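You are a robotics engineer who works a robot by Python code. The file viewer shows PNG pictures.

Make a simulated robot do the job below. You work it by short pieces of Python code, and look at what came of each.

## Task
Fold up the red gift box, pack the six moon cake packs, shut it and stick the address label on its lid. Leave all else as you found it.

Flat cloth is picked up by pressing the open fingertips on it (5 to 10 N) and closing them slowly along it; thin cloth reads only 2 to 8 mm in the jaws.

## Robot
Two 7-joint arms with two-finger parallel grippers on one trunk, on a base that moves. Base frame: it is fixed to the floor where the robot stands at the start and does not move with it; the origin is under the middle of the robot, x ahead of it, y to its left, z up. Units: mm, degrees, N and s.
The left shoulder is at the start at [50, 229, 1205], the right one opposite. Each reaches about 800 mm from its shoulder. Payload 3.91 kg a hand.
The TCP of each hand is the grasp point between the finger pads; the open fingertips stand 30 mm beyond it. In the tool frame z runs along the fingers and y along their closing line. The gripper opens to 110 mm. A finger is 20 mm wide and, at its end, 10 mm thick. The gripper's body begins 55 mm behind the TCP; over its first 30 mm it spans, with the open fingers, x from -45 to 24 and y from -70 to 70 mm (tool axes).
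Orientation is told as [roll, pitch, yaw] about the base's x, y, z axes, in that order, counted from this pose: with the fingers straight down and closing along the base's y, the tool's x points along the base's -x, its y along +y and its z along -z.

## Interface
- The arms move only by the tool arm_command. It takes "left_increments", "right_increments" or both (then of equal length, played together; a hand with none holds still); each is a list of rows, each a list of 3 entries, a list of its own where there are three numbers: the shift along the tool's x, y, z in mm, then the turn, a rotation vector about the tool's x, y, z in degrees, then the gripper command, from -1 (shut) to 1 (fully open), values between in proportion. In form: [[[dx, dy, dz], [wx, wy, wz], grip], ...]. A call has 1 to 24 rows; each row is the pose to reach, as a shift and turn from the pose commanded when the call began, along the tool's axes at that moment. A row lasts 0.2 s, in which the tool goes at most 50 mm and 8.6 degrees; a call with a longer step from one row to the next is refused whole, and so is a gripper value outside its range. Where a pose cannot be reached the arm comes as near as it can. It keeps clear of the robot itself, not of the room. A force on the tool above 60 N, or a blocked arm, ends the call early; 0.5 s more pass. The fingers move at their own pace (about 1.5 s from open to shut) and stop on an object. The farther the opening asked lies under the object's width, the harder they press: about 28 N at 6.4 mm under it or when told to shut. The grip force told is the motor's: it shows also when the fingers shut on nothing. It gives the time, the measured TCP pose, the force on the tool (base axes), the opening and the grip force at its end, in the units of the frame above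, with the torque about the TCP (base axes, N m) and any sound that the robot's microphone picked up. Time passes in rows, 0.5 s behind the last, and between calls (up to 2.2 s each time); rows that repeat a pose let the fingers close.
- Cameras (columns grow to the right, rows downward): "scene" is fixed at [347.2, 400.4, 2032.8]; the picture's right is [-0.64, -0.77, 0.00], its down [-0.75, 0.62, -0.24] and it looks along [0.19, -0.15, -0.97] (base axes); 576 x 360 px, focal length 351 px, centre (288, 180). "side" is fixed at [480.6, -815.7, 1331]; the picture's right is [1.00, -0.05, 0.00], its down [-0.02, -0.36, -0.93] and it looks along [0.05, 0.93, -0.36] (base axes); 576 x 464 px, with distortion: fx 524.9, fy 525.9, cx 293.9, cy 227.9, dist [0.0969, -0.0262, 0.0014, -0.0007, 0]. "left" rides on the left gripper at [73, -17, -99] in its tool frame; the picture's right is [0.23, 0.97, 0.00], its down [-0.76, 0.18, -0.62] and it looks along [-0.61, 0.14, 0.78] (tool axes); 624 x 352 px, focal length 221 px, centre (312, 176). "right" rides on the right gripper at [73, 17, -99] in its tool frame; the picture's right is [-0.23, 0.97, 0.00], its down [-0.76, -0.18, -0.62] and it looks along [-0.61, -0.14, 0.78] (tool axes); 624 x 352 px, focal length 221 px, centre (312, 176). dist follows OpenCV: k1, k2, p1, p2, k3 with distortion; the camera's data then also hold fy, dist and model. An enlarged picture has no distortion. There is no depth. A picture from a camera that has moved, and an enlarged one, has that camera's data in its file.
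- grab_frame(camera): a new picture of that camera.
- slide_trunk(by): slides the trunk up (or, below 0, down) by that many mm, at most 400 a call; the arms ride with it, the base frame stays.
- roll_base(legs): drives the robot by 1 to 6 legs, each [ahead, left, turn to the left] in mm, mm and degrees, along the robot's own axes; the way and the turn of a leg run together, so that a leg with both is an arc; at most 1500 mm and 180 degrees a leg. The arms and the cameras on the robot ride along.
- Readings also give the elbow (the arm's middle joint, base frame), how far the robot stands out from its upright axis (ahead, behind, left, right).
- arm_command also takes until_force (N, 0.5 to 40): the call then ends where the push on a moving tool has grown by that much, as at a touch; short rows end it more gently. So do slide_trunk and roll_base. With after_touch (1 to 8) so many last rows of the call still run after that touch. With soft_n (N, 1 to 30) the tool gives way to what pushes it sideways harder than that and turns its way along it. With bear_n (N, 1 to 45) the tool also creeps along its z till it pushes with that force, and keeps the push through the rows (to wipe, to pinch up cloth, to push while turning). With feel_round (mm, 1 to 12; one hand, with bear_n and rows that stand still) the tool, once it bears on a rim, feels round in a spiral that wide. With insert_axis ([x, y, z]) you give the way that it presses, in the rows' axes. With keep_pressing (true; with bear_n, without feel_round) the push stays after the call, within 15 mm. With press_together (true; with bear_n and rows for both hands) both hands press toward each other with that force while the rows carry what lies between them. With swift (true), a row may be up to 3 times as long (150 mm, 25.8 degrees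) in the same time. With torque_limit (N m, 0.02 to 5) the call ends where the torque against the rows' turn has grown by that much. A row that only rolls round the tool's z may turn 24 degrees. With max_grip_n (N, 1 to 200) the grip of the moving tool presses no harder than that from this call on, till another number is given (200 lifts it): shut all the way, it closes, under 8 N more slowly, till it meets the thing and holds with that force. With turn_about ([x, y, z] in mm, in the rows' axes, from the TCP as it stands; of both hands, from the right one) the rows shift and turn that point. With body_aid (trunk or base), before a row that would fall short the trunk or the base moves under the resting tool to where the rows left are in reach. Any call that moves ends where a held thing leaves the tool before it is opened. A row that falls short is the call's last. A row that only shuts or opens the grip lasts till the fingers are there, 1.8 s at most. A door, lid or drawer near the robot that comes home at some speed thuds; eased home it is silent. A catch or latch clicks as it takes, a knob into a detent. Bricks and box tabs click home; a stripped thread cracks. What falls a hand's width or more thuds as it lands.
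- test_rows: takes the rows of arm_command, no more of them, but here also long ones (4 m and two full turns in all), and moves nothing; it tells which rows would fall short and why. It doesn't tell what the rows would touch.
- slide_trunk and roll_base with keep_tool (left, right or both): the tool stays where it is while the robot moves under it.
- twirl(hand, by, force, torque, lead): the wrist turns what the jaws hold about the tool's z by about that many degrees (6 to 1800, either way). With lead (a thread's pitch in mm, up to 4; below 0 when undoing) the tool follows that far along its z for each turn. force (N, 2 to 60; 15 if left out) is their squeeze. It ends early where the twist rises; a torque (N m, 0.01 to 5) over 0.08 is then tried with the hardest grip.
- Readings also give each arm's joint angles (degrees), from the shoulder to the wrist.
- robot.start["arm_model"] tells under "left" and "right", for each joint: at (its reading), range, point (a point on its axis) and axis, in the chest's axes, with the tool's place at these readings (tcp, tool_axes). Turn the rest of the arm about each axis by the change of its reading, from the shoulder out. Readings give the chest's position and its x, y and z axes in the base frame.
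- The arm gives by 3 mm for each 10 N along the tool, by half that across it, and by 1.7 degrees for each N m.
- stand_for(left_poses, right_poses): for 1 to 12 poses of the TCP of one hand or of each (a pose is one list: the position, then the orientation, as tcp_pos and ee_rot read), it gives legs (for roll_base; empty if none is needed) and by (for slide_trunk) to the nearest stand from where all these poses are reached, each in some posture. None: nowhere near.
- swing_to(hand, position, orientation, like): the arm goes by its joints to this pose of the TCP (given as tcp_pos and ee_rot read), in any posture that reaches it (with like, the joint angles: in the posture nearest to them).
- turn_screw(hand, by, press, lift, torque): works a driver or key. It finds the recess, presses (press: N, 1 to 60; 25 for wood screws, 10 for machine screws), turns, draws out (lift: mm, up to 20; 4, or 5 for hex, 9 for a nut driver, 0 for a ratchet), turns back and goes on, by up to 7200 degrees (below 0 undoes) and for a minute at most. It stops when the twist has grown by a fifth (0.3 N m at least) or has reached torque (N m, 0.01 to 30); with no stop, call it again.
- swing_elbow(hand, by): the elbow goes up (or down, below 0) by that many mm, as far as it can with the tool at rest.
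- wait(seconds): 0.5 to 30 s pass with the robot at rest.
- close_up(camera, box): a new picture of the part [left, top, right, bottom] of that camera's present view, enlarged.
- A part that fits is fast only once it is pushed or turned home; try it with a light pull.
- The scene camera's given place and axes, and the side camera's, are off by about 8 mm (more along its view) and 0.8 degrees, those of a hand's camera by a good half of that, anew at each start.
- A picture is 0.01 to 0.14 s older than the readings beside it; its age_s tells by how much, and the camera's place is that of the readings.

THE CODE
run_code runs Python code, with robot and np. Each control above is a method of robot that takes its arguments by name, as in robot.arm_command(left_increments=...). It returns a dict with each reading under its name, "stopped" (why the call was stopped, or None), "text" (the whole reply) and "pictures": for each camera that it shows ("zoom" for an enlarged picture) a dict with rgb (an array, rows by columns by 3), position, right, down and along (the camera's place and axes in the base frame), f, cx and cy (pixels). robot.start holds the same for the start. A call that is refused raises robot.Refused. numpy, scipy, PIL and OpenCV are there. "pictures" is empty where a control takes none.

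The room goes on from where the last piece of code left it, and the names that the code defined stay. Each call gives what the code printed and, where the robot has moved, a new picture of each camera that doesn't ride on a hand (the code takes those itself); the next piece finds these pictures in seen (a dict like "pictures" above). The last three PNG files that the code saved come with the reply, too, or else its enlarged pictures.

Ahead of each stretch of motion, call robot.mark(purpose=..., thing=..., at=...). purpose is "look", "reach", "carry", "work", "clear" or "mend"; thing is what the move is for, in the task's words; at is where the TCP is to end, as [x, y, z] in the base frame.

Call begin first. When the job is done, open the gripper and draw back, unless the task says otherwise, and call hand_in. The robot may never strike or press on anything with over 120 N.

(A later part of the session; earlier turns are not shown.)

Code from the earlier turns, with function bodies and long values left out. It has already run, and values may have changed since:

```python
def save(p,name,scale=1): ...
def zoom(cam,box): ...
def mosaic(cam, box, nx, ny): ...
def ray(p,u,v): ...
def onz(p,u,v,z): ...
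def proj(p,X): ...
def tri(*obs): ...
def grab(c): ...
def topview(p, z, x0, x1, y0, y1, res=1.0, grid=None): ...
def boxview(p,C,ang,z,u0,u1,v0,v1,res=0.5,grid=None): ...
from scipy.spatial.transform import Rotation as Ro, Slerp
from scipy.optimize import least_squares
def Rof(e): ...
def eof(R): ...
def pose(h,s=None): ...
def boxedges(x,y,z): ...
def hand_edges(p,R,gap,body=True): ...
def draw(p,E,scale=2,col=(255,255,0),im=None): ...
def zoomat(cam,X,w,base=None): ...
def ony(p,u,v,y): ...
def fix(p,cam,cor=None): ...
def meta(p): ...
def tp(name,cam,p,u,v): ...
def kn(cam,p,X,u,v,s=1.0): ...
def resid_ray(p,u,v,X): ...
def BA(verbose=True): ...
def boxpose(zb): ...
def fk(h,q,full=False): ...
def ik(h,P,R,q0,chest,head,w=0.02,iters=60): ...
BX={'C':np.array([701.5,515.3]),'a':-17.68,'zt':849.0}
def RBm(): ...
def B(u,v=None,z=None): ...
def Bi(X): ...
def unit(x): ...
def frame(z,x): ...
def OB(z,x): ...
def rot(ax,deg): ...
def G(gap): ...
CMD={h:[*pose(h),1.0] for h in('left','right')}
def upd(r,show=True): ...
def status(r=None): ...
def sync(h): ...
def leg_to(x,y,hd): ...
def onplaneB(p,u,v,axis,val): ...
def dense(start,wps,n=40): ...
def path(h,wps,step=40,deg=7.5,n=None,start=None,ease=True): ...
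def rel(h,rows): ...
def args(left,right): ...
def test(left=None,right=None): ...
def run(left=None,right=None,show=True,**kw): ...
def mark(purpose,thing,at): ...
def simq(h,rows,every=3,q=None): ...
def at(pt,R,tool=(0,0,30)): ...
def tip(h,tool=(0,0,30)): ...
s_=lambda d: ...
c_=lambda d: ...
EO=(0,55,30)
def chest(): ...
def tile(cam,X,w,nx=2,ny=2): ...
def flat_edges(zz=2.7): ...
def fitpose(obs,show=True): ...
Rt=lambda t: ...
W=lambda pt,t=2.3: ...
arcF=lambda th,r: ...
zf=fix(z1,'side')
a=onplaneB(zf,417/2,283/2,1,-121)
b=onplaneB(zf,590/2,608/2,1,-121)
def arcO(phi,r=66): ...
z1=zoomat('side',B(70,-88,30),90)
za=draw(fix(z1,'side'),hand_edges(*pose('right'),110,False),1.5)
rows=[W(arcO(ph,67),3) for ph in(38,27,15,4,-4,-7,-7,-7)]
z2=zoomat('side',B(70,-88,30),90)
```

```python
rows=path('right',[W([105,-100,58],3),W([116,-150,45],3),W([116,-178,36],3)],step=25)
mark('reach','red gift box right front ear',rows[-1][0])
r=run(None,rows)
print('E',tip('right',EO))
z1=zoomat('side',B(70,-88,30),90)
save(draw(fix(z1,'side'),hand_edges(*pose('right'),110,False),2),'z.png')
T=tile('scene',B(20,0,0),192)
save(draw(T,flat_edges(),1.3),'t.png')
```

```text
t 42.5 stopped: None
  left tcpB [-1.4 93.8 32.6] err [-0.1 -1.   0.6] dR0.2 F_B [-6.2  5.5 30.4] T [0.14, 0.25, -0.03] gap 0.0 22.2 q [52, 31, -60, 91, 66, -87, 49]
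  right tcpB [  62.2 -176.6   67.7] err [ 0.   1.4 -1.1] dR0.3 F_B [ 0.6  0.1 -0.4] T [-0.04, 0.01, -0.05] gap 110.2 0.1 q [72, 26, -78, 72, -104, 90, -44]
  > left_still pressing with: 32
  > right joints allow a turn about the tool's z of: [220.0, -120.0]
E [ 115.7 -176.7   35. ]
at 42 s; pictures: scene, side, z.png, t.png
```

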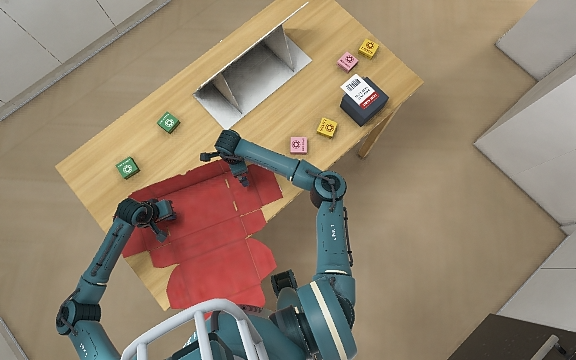

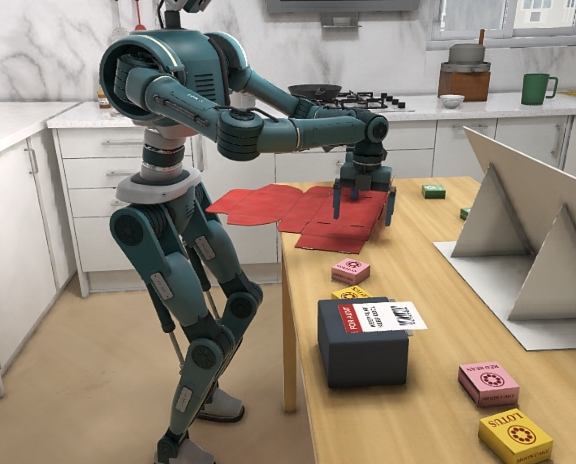

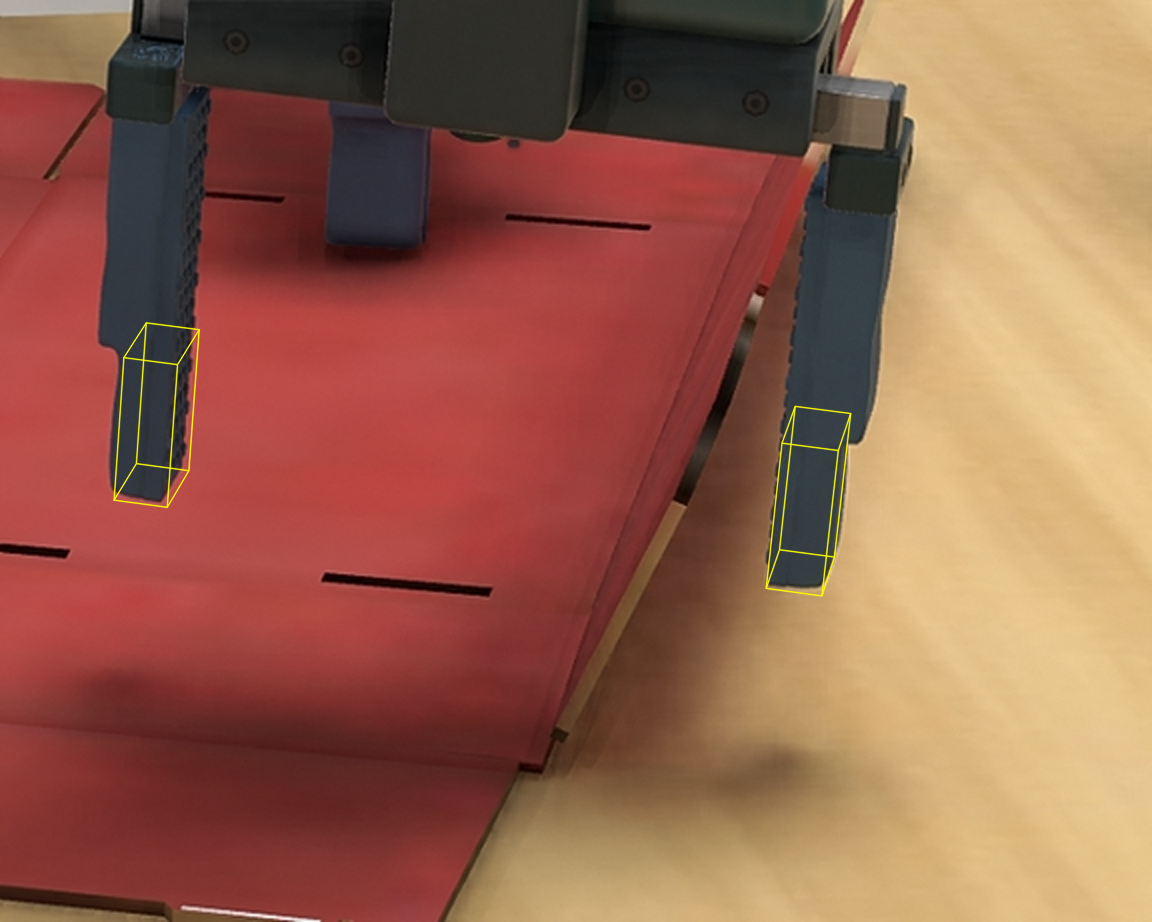

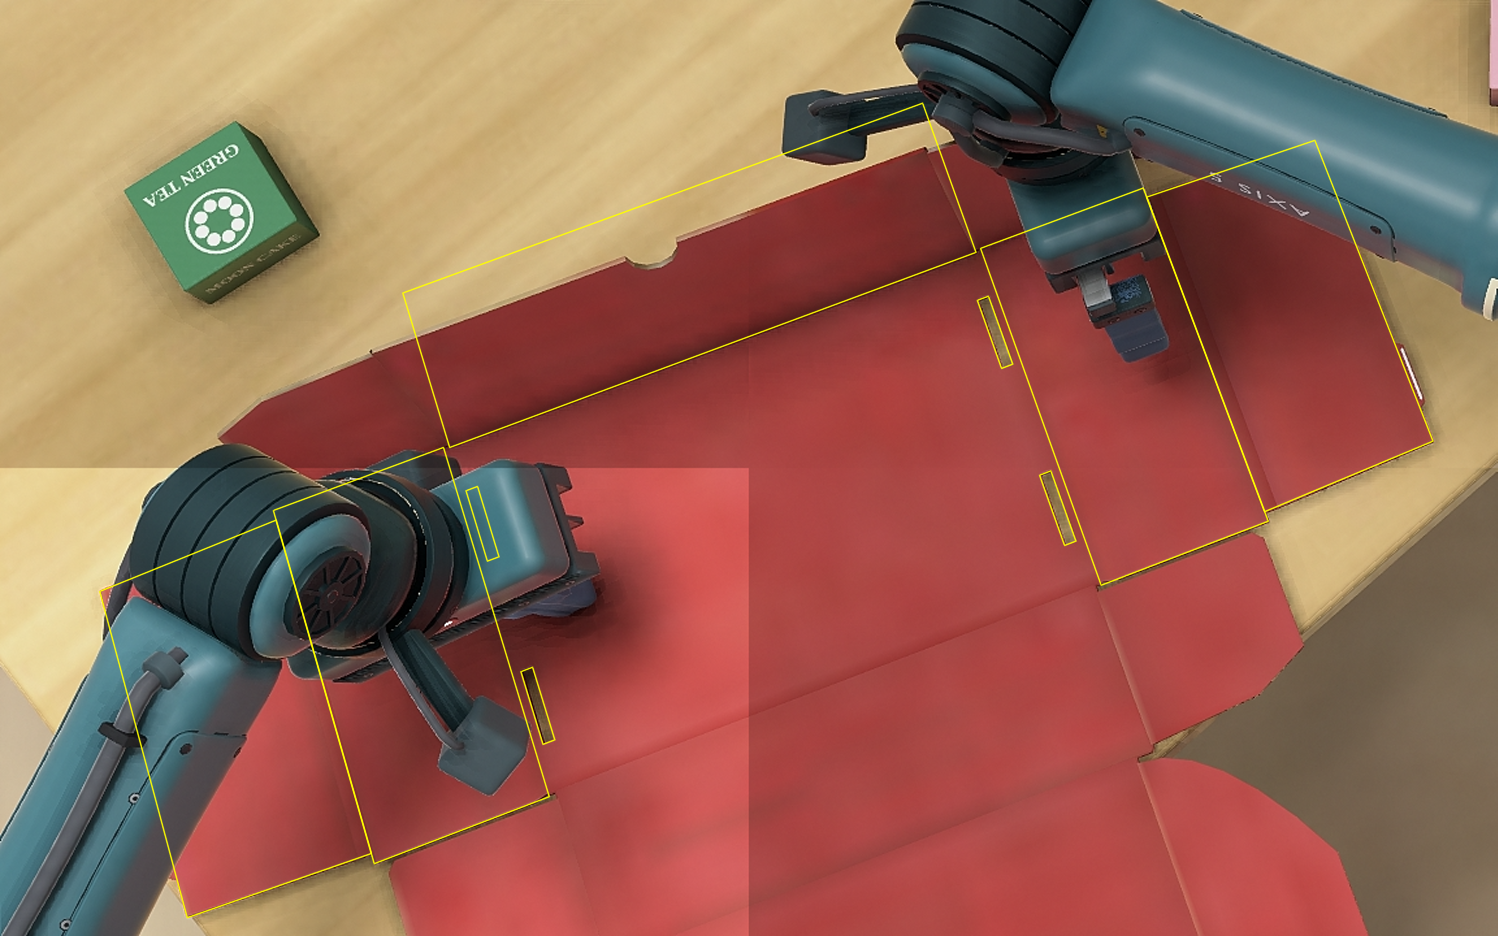

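```python
zf=fix(z1,'side')
a=onplaneB(zf,680/2,503/2,1,-195.5);b=onplaneB(zf,560/2,737/2,1,-195.5);print(a,b,np.degrees(np.arctan2(a[2]-b[2],a[0]-b[0])))
rows=[W(x,3) for x in([106,-178,39],[94,-177,41],[81,-172,42],[68,-163,42],[57,-152,43],[49,-140,43],[45,-129,43],[44,-120,43],[44,-116,43],[44,-116,43],[44,-116,43])]
mark('work','red gift box right front ear',rows[-1][0])
r=run(None,rows)
print('E',tip('right',EO))
HR=grab('right'); a1=draw(fix(HR,'right'),[],1.6)
rows=[W(x,3) for x in([44,-130,44],[44,-150,46],[44,-172,52],[42,-182,58])]
mark('clear','red gift box right front ear',rows[-1][0])
r=run(None,rows)
HR=grab('right'); save(np.vstack([a1,draw(fix(HR,'right'),[],1.6)]),'h.png')
z1=zoomat('side',B(70,-120,30),90)
save(draw(fix(z1,'side'),hand_edges(*pose('right'),110,False),2),'z.png')
```

```text
[ 100.5 -195.5   53.2] [  81.  -195.5    6. ] 67.54253398560147
t 45.1 stopped: None
  left tcpB [-1.7 95.4 32.1] err [0.1 0.6 0.1] dR0.3 F_B [-6.7  5.7 30. ] T [0.15, 0.24, -0.05] gap 0.0 21.4 q [52, 31, -60, 90, 66, -87, 49]
  right tcpB [  -8.4 -116.7   75.6] err [ 0.7 -1.  -0.2] dR0.4 F_B [-0.3 -0.6 -0.3] T [0.0, -0.06, -0.05] gap 110.2 0.0 q [69, 25, -78, 89, -106, 94, -27]
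  > left_mean force: [-4.21, 7.36, 30.31]
  > left_still pressing with: 32
  > right_mean force: [-0.3, -0.98, 0.18]
  > right joints allow a turn about the tool's z of: [210.0, -140.0]
E [  45.1 -116.7   43. ]
t 46.2 stopped: None
  left tcpB [-1.7 95.4 32.1] err [0.1 0.6 0.1] dR0.3 F_B [-6.1  5.5 30.8] T [0.14, 0.23, 0.0] gap 0.0 22.5 q [52, 31, -60, 90, 66, -87, 49]
  right tcpB [ -11.3 -180.6   89.8] err [ 0.5  1.3 -1. ] dR0.3 F_B [-0.1  0.7 -0.1] T [-0.02, 0.0, 0.0] gap 110.2 0.0 q [70, 36, -76, 95, -104, 95, -32]
  > left_still pressing with: 32
  > right joints allow a turn about the tool's z of: [210.0, -140.0]
at 46 s; pictures: scene, side, h.png, z.png
```

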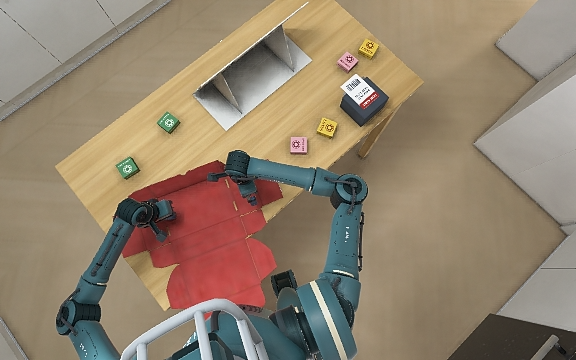

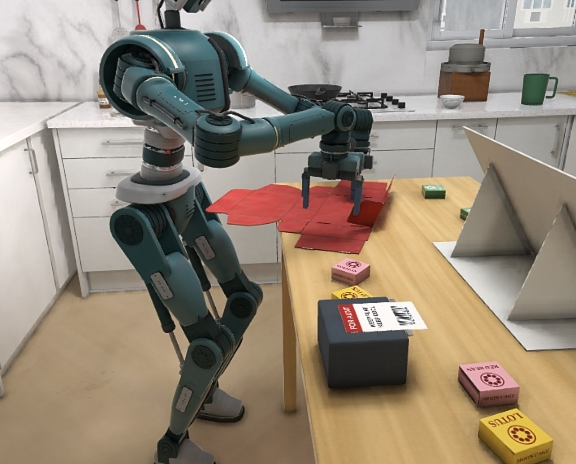

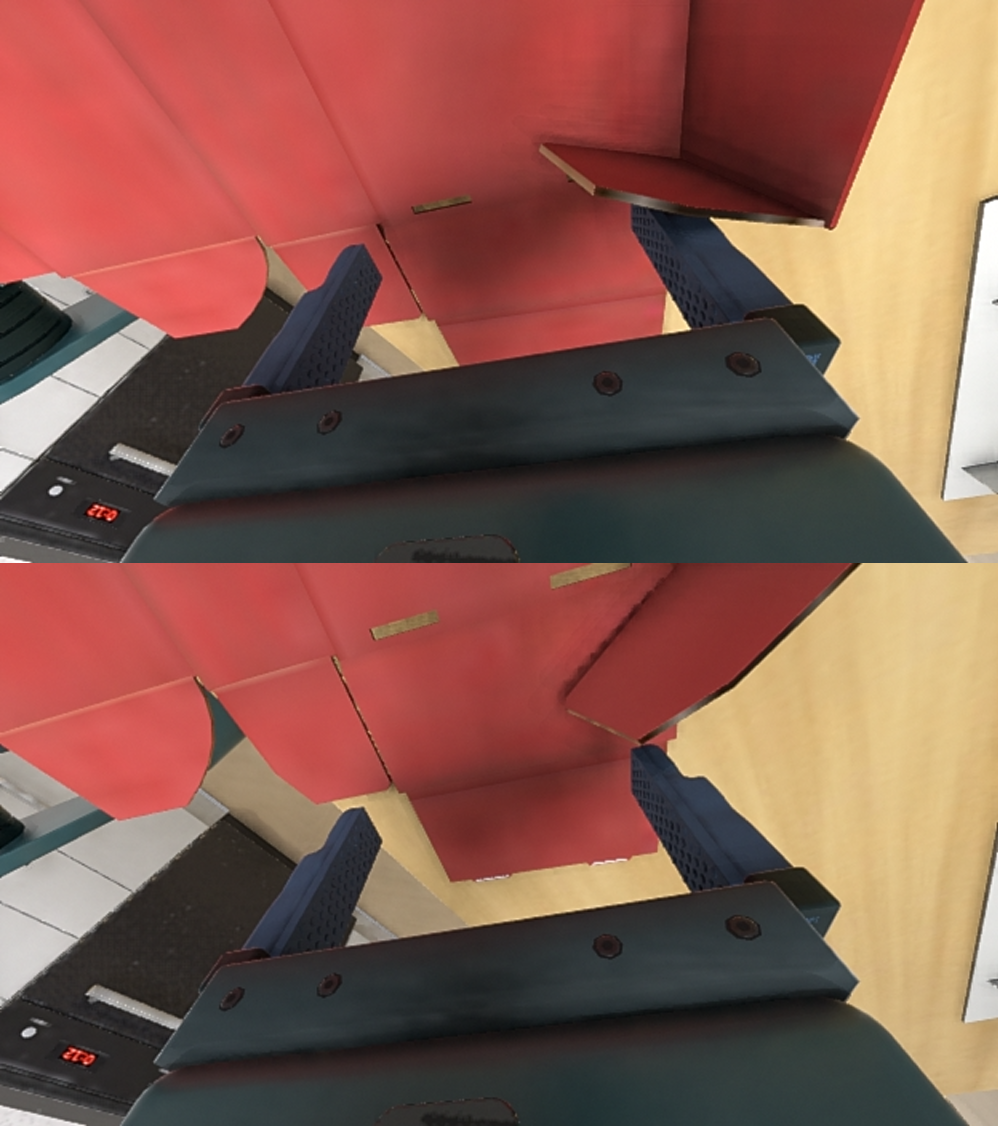

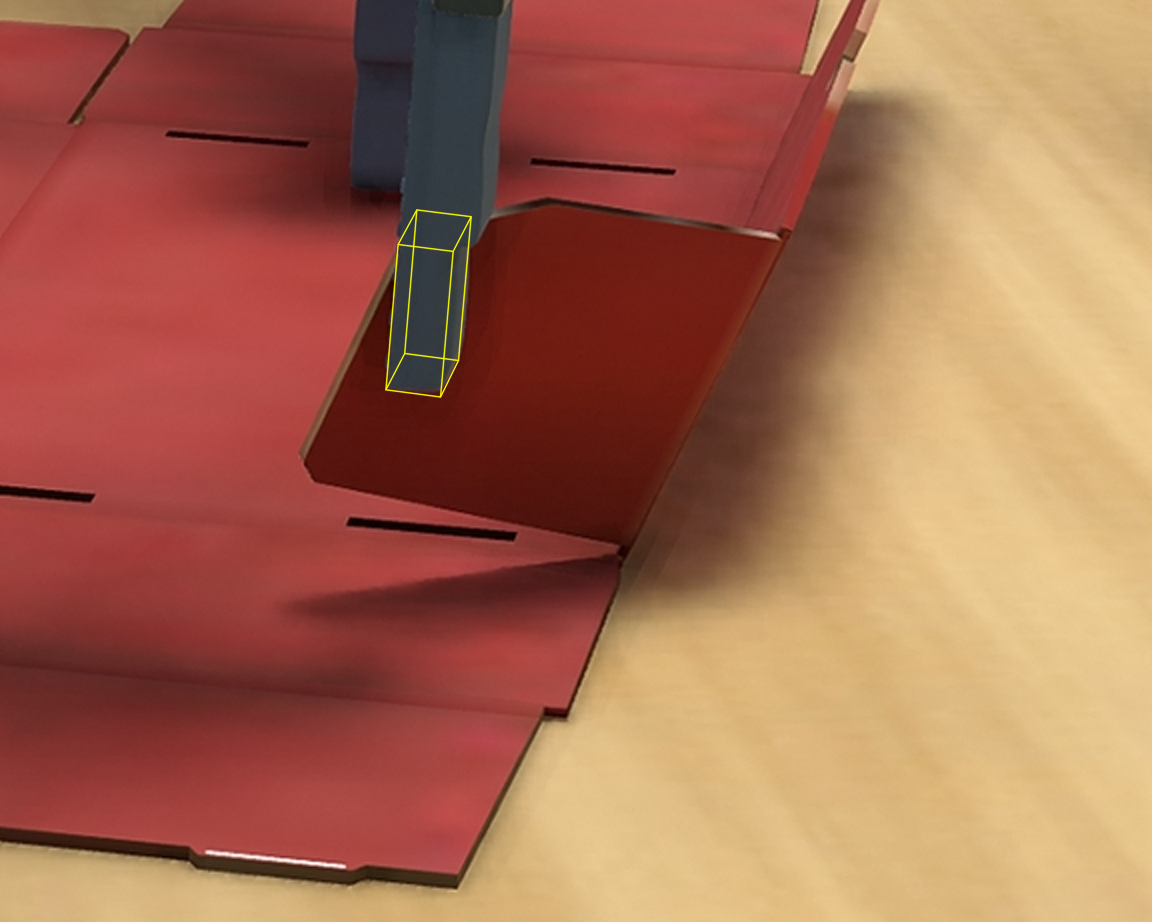

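```python
ANG=dict(f=67,b=0,fR=60,fL=0,bR=0,bL=0,R0=0,R1=0,R2=0,L0=0,L1=0,L2=0,lid=0,dR=0,dL=0,tuck=0)
ZM=1.4
def panels(A=None):
    A={**ANG,**(A or {})};P={}
    U,V,Zz=np.eye(3)
    def add(n,o,e1,e2,poly): P[n]=(np.array(o,float),e1,e2,np.array(poly,float))
    add('base',[0,0,ZM],U,V,[(79.5,123.5),(79.5,-123.5),(-79.5,-123.5),(-79.5,123.5)])
    ear=[(0,2.5),(70.5,2.5),(74.5,6.5),(74.5,57),(49,69.5),(0,72.5)]
    for w,su,H in(('f',1,74.5),('b',-1,75.5)):
        t=A[w];up=su*c_(t)*U+s_(t)*Zz;n=-su*s_(t)*U+c_(t)*Zz;o=np.array([su*79.5,0,ZM])
        add(w,o,V,up,[(121,0),(121,H),(-121,H),(-121,0)])
        for sd,sv in(('L',1),('R',-1)):
            e=A[w+sd];add(w+sd,o+sv*121*V,sv*c_(e)*V+s_(e)*n,up,ear)
        if w=='b':
            o2=o+H*up;t2=t+A['lid'];up2=-c_(t2)*U+s_(t2)*Zz;n2=s_(t2)*U+c_(t2)*Zz
            add('lid',o2,V,up2,[(113,0),(113,155),(-113,155),(-113,0)])
            for sd,sv in(('L',1),('R',-1)):
                e=A['d'+sd];add('d'+sd,o2+sv*113*V,sv*c_(e)*V+s_(e)*n2,up2,[(0,3),(10,4.5),(22,10),(36,22),(52,43),(66,68),(66,125),(0,148)])
            t3=t2+A['tuck'];add('tuck',o2+155*up2,V,-c_(t3)*U+s_(t3)*Zz,[(108,0),(108,46),(102,62),(86,69),(-86,69),(-102,62),(-108,46),(-108,0)])
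    for sd,sv in(('L',1),('R',-1)):
        o=np.array([0,sv*123.5,ZM]);t=0
        for i,(Ln,poly) in enumerate(((76.5,[(80.5,0),(80.5,76.5),(-80.5,76.5),(-80.5,0)]),(6,[(76,0),(76,6),(-76,6),(-76,0)]),(73,[(76,0),(73.5,73),(57,73),(55,76),(28,76),(26,73),(-26,73),(-28,76),(-55,76),(-57,73),(-73.5,73),(-76,0)]))):
            t+=A[sd+str(i)];d=sv*c_(t)*V+s_(t)*Zz;add(sd+str(i),o,U,d,poly);o=o+Ln*d
    return P
def ppt(n,a,b,A=None):
    o,e1,e2,_=panels(A)[n];return o+a*e1+b*e2
def medges(A=None,only=None):
    E=[]
    for n,(o,e1,e2,poly) in panels(A).items():
        if only and n not in only: continue
        Q=[B(o+a*e1+b*e2) for a,b in poly];E+=list(zip(Q,Q[1:]+Q[:1]))
    return E
def fitang(keys,obs,pose_=False,apply=True):
    "obs: (pic,u,v,panel,a,b)"
    C0,a0=BX['C'].copy(),BX['a']
    def f(x):
        if pose_: BX.update(C=C0+x[-3:-1],a=a0+x[-1])
        A=dict(zip(keys,x))
        return np.concatenate([resid_ray(p,u,v,B(ppt(n,a,b,A))) for p,u,v,n,a,b in obs])
    s=least_squares(f,[ANG[k] for k in keys]+([0,0,0] if pose_ else []))
    res=f(s.x)
    print(dict(zip(keys,np.round(s.x,1).tolist())),'pose',s.x[len(keys):],'res',np.linalg.norm(res.reshape(-1,2),axis=1))
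    if apply: ANG.update(zip(keys,s.x))
    else: BX.update(C=C0,a=a0)
zf=fix(z1,'side');hf=fix(HR,'right')
fitang(['f','fR'],[(zf,550/2,202/2,'fR',49,69.5),(zf,780/2,236/2,'fR',0,72.5),(zf,303/2,456/2,'fR',74.5,6.5),(hf,568/1.6,(711-563)/1.6,'fR',74.5,6.5),(hf,641/1.6,(742-563)/1.6,'fR',74.5,57),(hf,733/1.6,(686-563)/1.6,'fR',49,69.5)])
save(np.vstack([draw(zf,medges(),2),draw(hf,medges(),1152/624)]),'z.png')
```

```text
{'f': 69.6, 'fR': 57.8} pose [] res [0.3 0.6 2.2 2.2 0.2 1.3]
at 46 s; pictures: z.png
```

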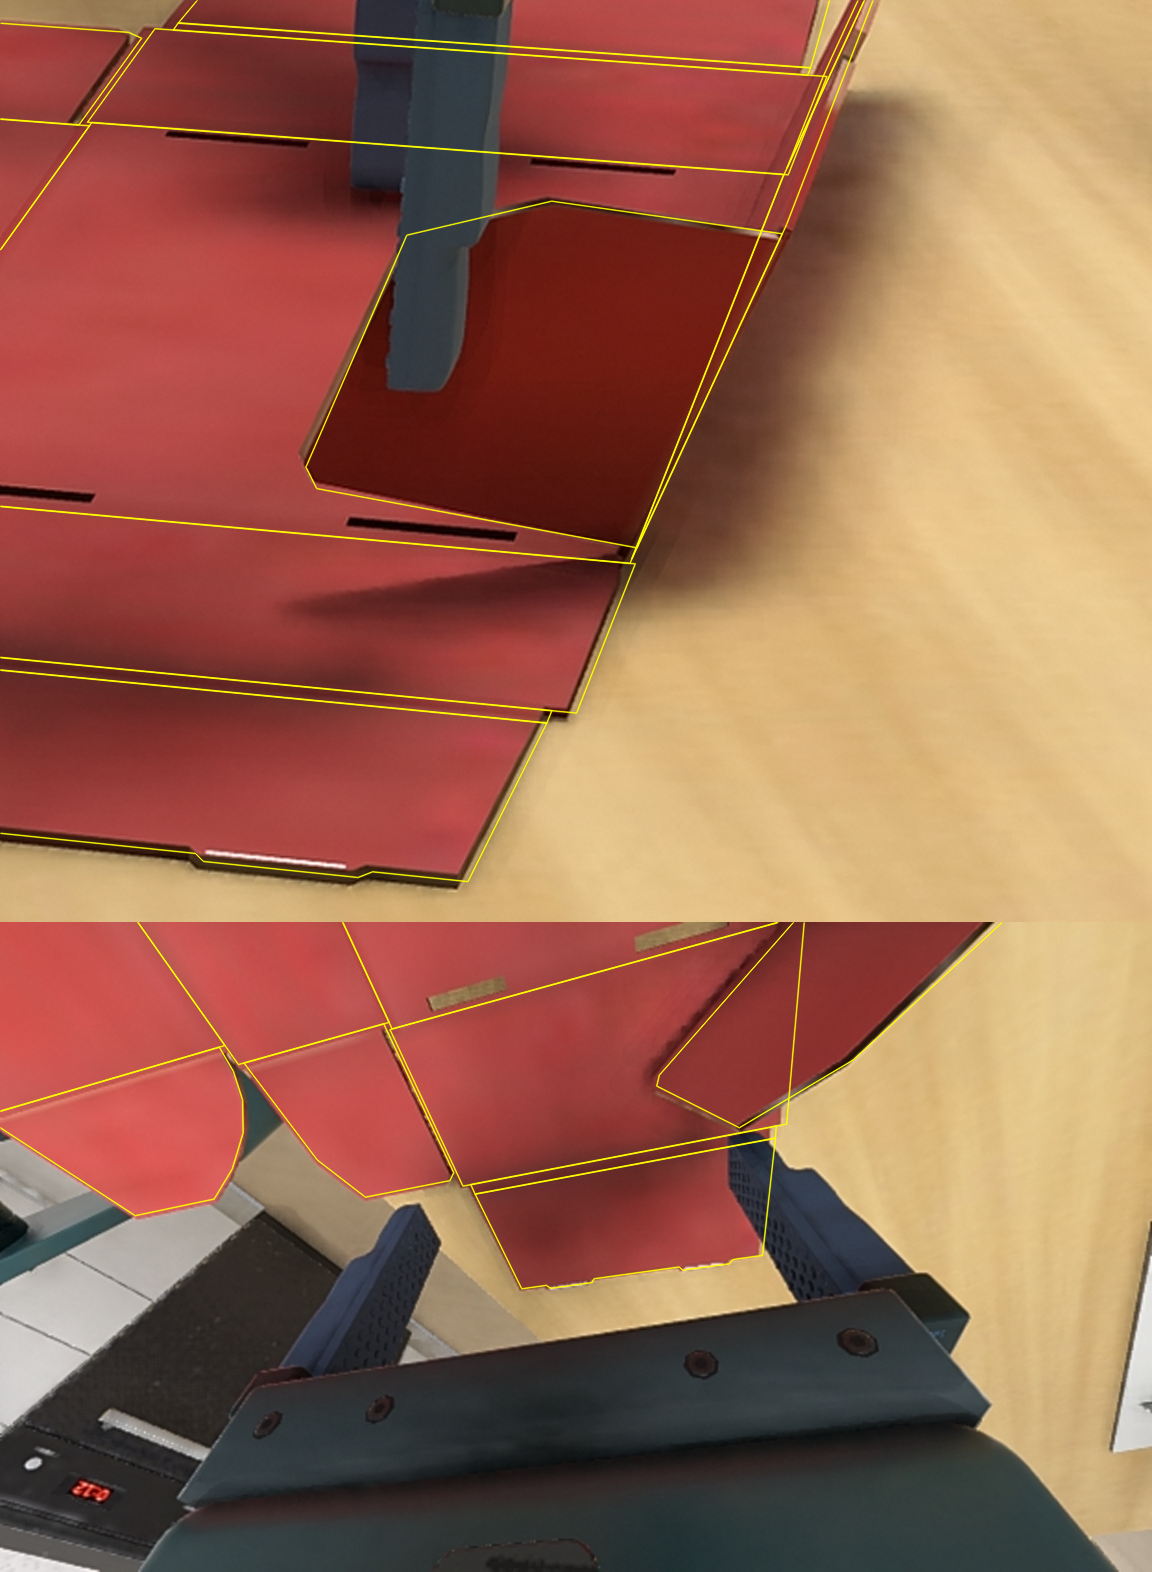

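```python
rows=[W(x,3) for x in([32,-183,34],[25,-178,17],[22,-162,14],[19,-146,14],[18,-132,14],[20,-118,14],[25,-104,14],[33,-93,14],[43,-84,14],[53,-79,14],[60,-77,14],[62,-77,14],[62,-77,14],[62,-77,14])]
mark('work','red gift box right front ear',rows[-1][0])
r=run(None,rows)
print('E',tip('right',EO))
HR=grab('right'); a1=draw(fix(HR,'right'),[],1152/624)
z1=zoomat('side',B(70,-120,30),90)
save(np.vstack([a1,draw(fix(z1,'side'),hand_edges(*pose('right'),110,False),2)]),'z.png')
```

```text
t 49.4 stopped: None
  left tcpB [-1.1 95.1 32.1] err [0.6 0.1 0.1] dR0.4 F_B [-4.1  4.7 29.5] T [0.15, 0.22, 0.05] gap 0.0 22.3 q [52, 31, -60, 90, 66, -87, 49]
  right tcpB [  7.9 -77.1  44.6] err [-0.8  0.1 -2.2] dR0.2 F_B [-3.6 -1.  -1.7] T [-0.03, 0.19, 0.02] gap 109.3 0.1 q [68, 17, -80, 78, -108, 91, -29]
  > left_mean force: [-3.11, 6.21, 29.59]
  > left_still pressing with: 32
  > right_mean force: [-3.92, 0.33, -2.38]
  > right joints allow a turn about the tool's z of: [220.0, -140.0]
E [ 61.1 -77.   11.6]
at 49 s; pictures: scene, side, z.png
```

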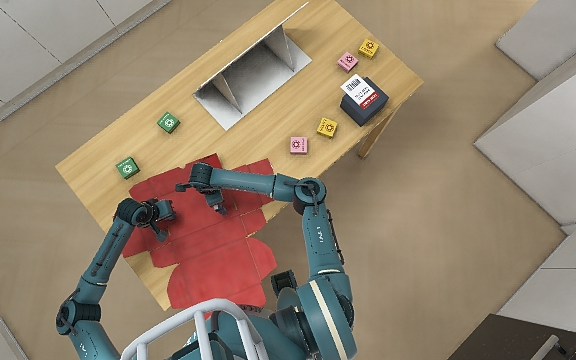

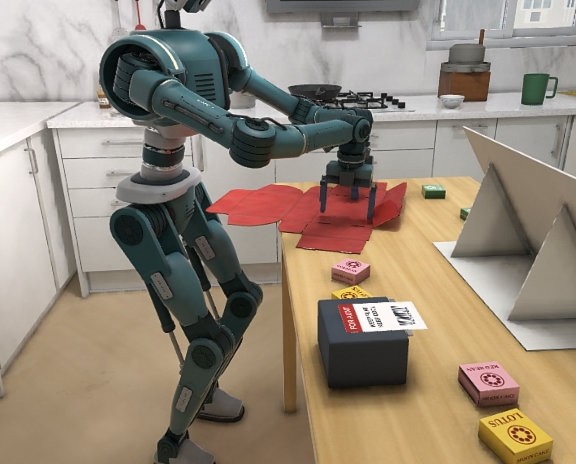

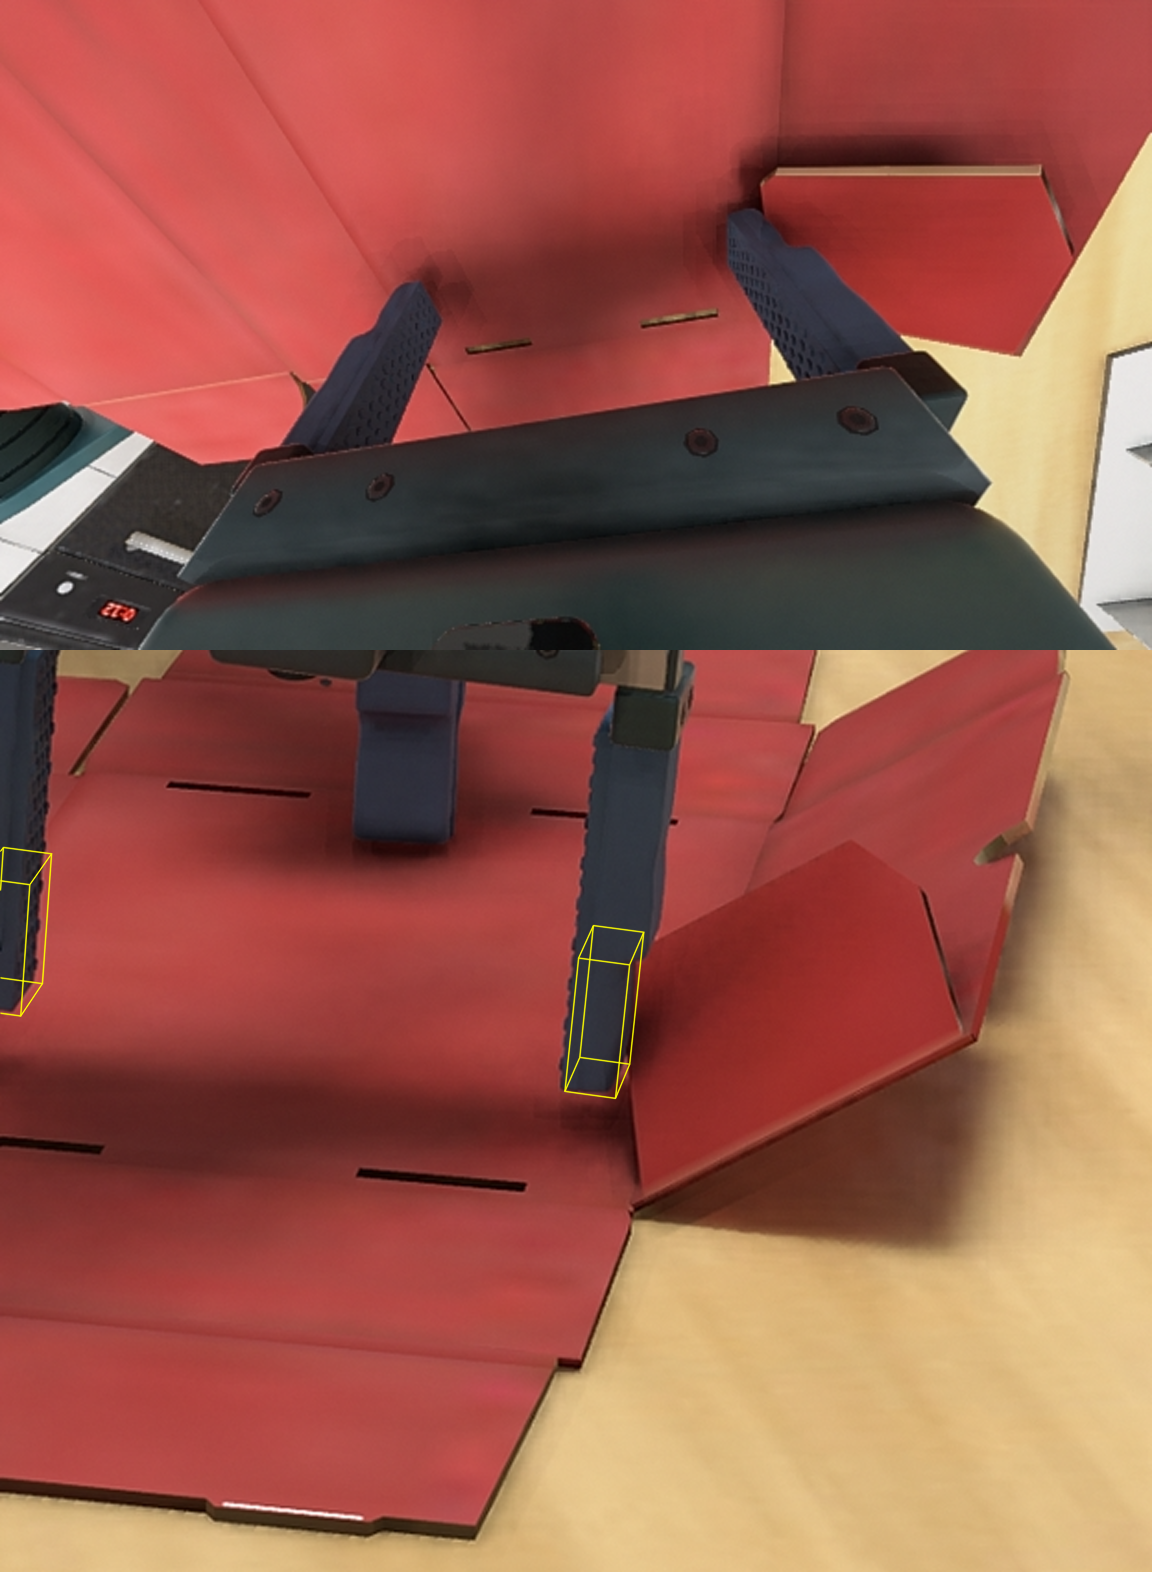

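```python
zf=fix(z1,'side');hf=fix(HR,'right');k=1152/624
fitang(['f','fR'],[(zf,853/2,(842-650)/2,'fR',74.5,57),(zf,975/2,(1038-650)/2,'f',-121,74.5),(hf,1042/k,168/k,'fR',74.5,57),(hf,772/k,172/k,'fR',74.5,6.5),(hf,1022/k,354/k,'f',-121,74.5)],apply=False)
rows=[W(x,3) for x in([48,-81,18],[33,-92,26],[23,-108,36],[20,-130,46],[18,-155,55],[14,-180,62],[12,-188,66])]
mark('clear','red gift box right front ear',rows[-1][0])
r=run(None,rows)
HR=grab('right'); a1=draw(fix(HR,'right'),medges(),1152/624)
z1=zoomat('side',B(70,-120,30),90)
save(np.vstack([a1,draw(fix(z1,'side'),medges(),2)]),'z.png')
```

```text
{'f': 33.4, 'fR': 159.4} pose [] res [1.9 0.6 2.1 1.9 2.1]
t 51.1 stopped: None
  left tcpB [-1.1 95.1 32.1] err [0.6 0.1 0.1] dR0.4 F_B [-4.7  4.1 30.2] T [0.12, 0.19, -0.02] gap 0.0 21.8 q [52, 31, -60, 90, 66, -87, 49]
  right tcpB [ -41.7 -187.4   98.4] err [-0.2  0.7 -0.4] dR0.3 F_B [-0.4 -0.6 -0.8] T [0.02, 0.01, 0.02] gap 110.1 0.0 q [69, 40, -76, 104, -103, 96, -28]
  > left_still pressing with: 32
  > right joints allow a turn about the tool's z of: [200.0, -140.0]
at 51 s; pictures: scene, side, z.png
```

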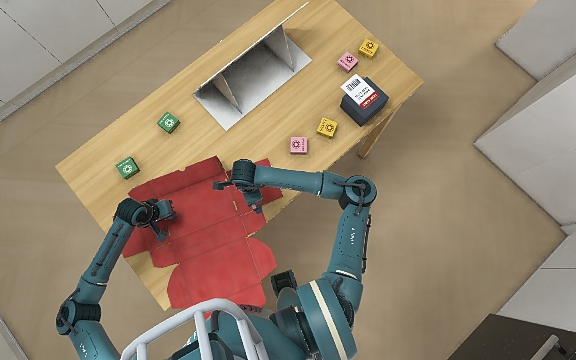

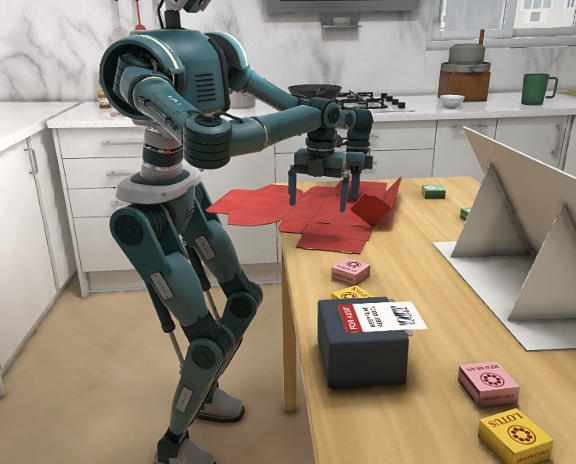

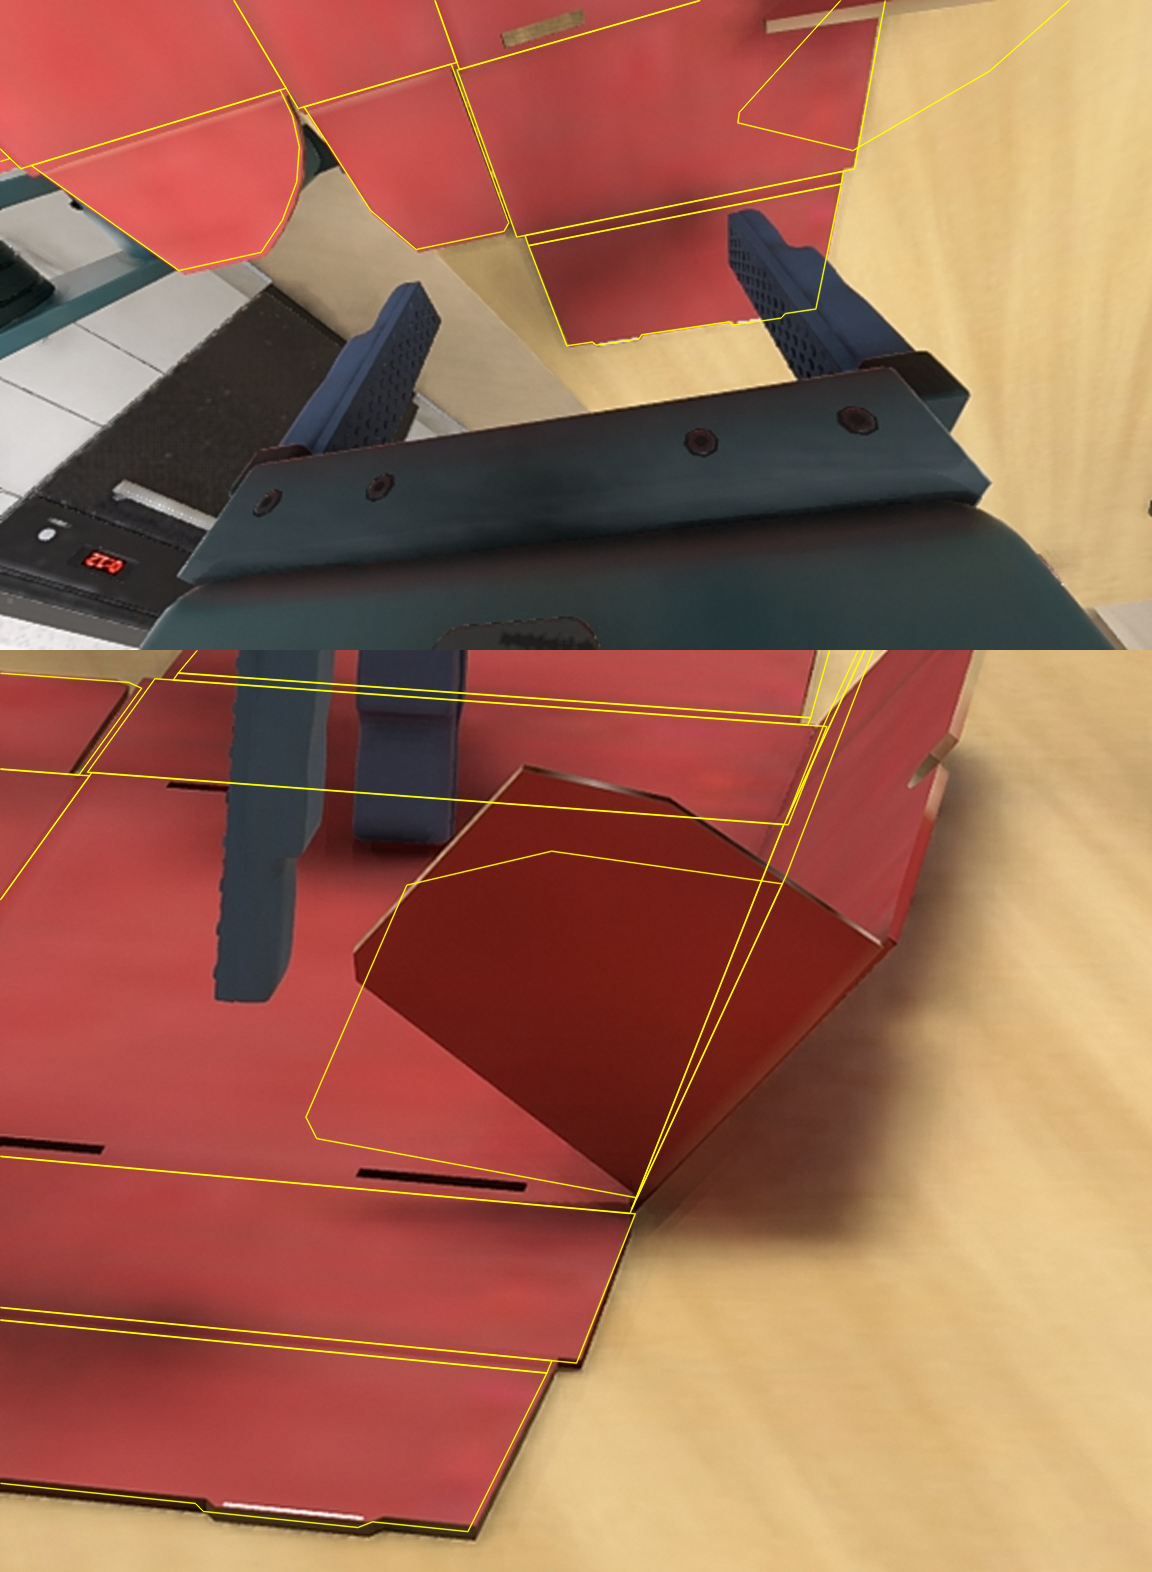

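```python
zf=fix(z1,'side');hf=fix(HR,'right');k=1152/624
ANG.update(f=48,fR=88)
fitang(['f','fR'],[(zf,525/2,(768-650)/2,'fR',74.5,57),(zf,671/2,(800-650)/2,'fR',49,69.5),(zf,892/2,(942-650)/2,'f',-121,74.5),(zf,355/2,(952-650)/2,'fR',74.5,6.5),(hf,767/k,27/k,'fR',74.5,6.5)])
T=tile('scene',B(20,0,0),192)
save(draw(T,medges(),1.3),'t.png')
```

```text
{'f': 51.8, 'fR': 82.6} pose [] res [0.5 0.3 0.4 0.5 0.8]
at 51 s; pictures: t.png
```

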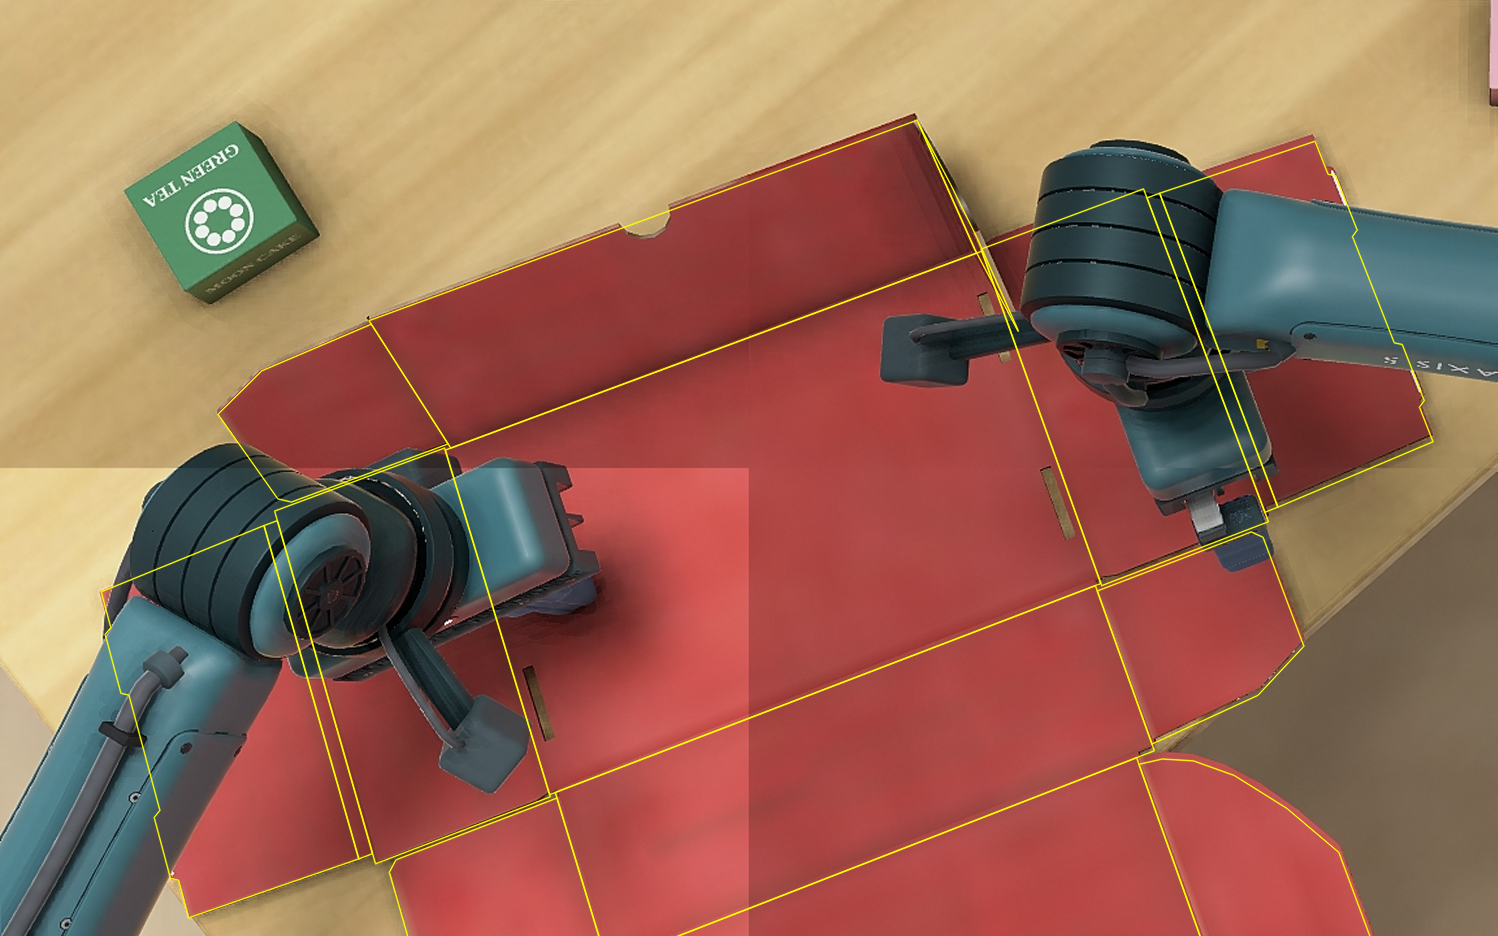

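```python
BX['C']=BX['C']+ (RBm()@[0.5,0,0])[:2]
Rp=OB([0,1,0],[1,0,0])
def lidpose(th,dlid=0,s=170,v=-163,dr=0):
    "TCP pose for pinch on right dust flap with back wall at th and lid bent dlid forward"
    o=np.array([-79.5,v,ZM])+(75.5+dr)*np.array([-c_(th),0,s_(th)]);t=th+dlid;up=np.array([-c_(t),0,s_(t)])
    return B(o+(s-75.5)*up),OB([0,1,0],-up)
p0,R0_=lidpose(0)
Rm=Slerp([0,1],Ro.from_matrix([CMD['right'][1],Rp]))
rowsR=path('right',[[B(-110,-250,115),Rm(.35).as_matrix(),G(90)],[B(-215,-275,75),Rm(.8).as_matrix(),G(60)],[B(-249.5,-235,8),Rp,G(44)],[B(-249.5,-200,ZM),Rp,G(40)],[p0,Rp,G(36)]],step=36,deg=8)
print(len(rowsR))
q=simq('right',rowsR,4); test(None,rowsR)
arc=[[*lidpose(t),-1] for t in np.arange(0,151,7.5)]
simq('right',arc,4,q); test(None,rowsR[::3]+arc[::2])
```

```text
18
0 tcp [ -52.5 -202.8  105.3] q [68, 44, -72, 104, -96, 95, -27] e 0.0 0.0 elb [-204. -462.  270.] wr [ -29. -219.  293.]
4 tcp [-104.2 -247.7  115. ] q [57, 60, -64, 106, -73, 88, -24] e 0.0 0.0 elb [-276. -522.  270.] wr [ -43. -332.  274.]
8 tcp [-172.2 -268.   100.6] q [40, 76, -62, 109, -48, 73, -29] e 0.0 0.0 elb [-356. -560.  289.] wr [-108. -414.  204.]
12 tcp [-223.9 -270.9   60.2] q [22, 80, -68, 106, -20, 64, -47] e 0.0 0.0 elb [-390. -567.  293.] wr [-192. -455.   97.]
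16 tcp [-249.5 -178.6    1.4] q [13, 65, -73, 103, -8, 52, -56] e 0.0 0.0 elb [-385. -537.  211.] wr [-250. -369.    1.]
17 tcp [-249.5 -163.     1.4] q [13, 63, -73, 104, -9, 50, -56] e 0.0 0.0 elb [-383. -532.  203.] wr [-250. -353.    1.]
test(18): every row is in reach
0 tcp [-249.5 -163.     1.4] q [13, 63, -73, 104, -9, 50, -56] e 0.0 0.0 elb [-383. -532.  203.] wr [-250. -353.    1.]
4 tcp [-226.7 -163.    86.4] q [25, 73, -77, 118, -5, 44, -19] e 0.0 0.0 elb [-373. -554.  256.] wr [-227. -353.   86.]
8 tcp [-164.5 -163.   148.6] q [42, 73, -78, 118, -4, 44, 26] e 0.0 0.0 elb [-348. -554.  276.] wr [-164. -353.  149.]
12 tcp [ -79.5 -163.   171.4] q [56, 64, -83, 105, -4, 49, 65] e 0.0 0.0 elb [-297. -534.  273.] wr [ -79. -353.  171.]
16 tcp [   5.5 -163.   148.6] q [64, 51, -89, 81, 0, 59, 95] e 0.0 0.0 elb [-236. -490.  263.] wr [   6. -353.  149.]
20 tcp [  67.7 -163.    86.4] q [64, 34, -96, 49, 6, 74, 119] e 0.0 0.0 elb [-186. -416.  235.] wr [  68. -353.   86.]
test(17): every row is in reach
at 51 s; pictures: scene, side
```

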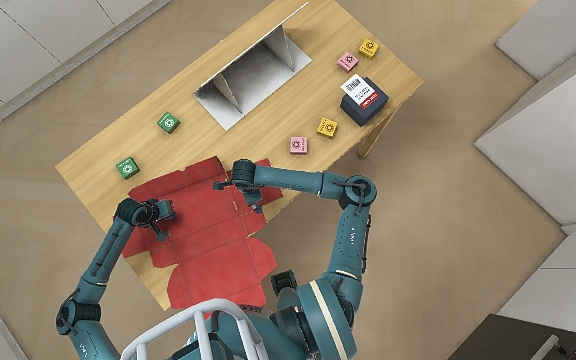

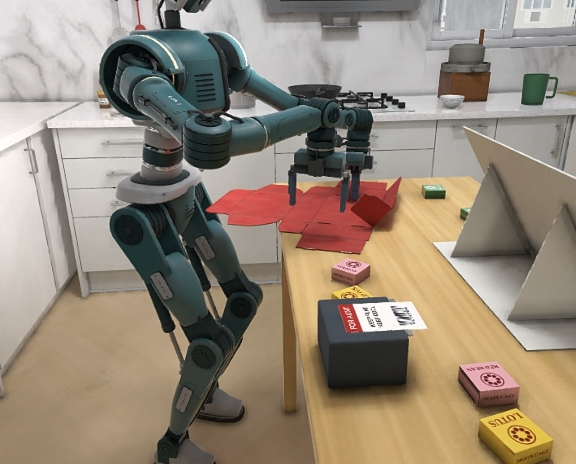

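```python
from matplotlib.path import Path as MPath
```

```text
Traceback (most recent call last):
  File "code37", line 2, in <module>
    from matplotlib.path import Path as MPath
ModuleNotFoundError: No module named 'matplotlib'
at 51 s; pictures: none, as the robot has not moved
```

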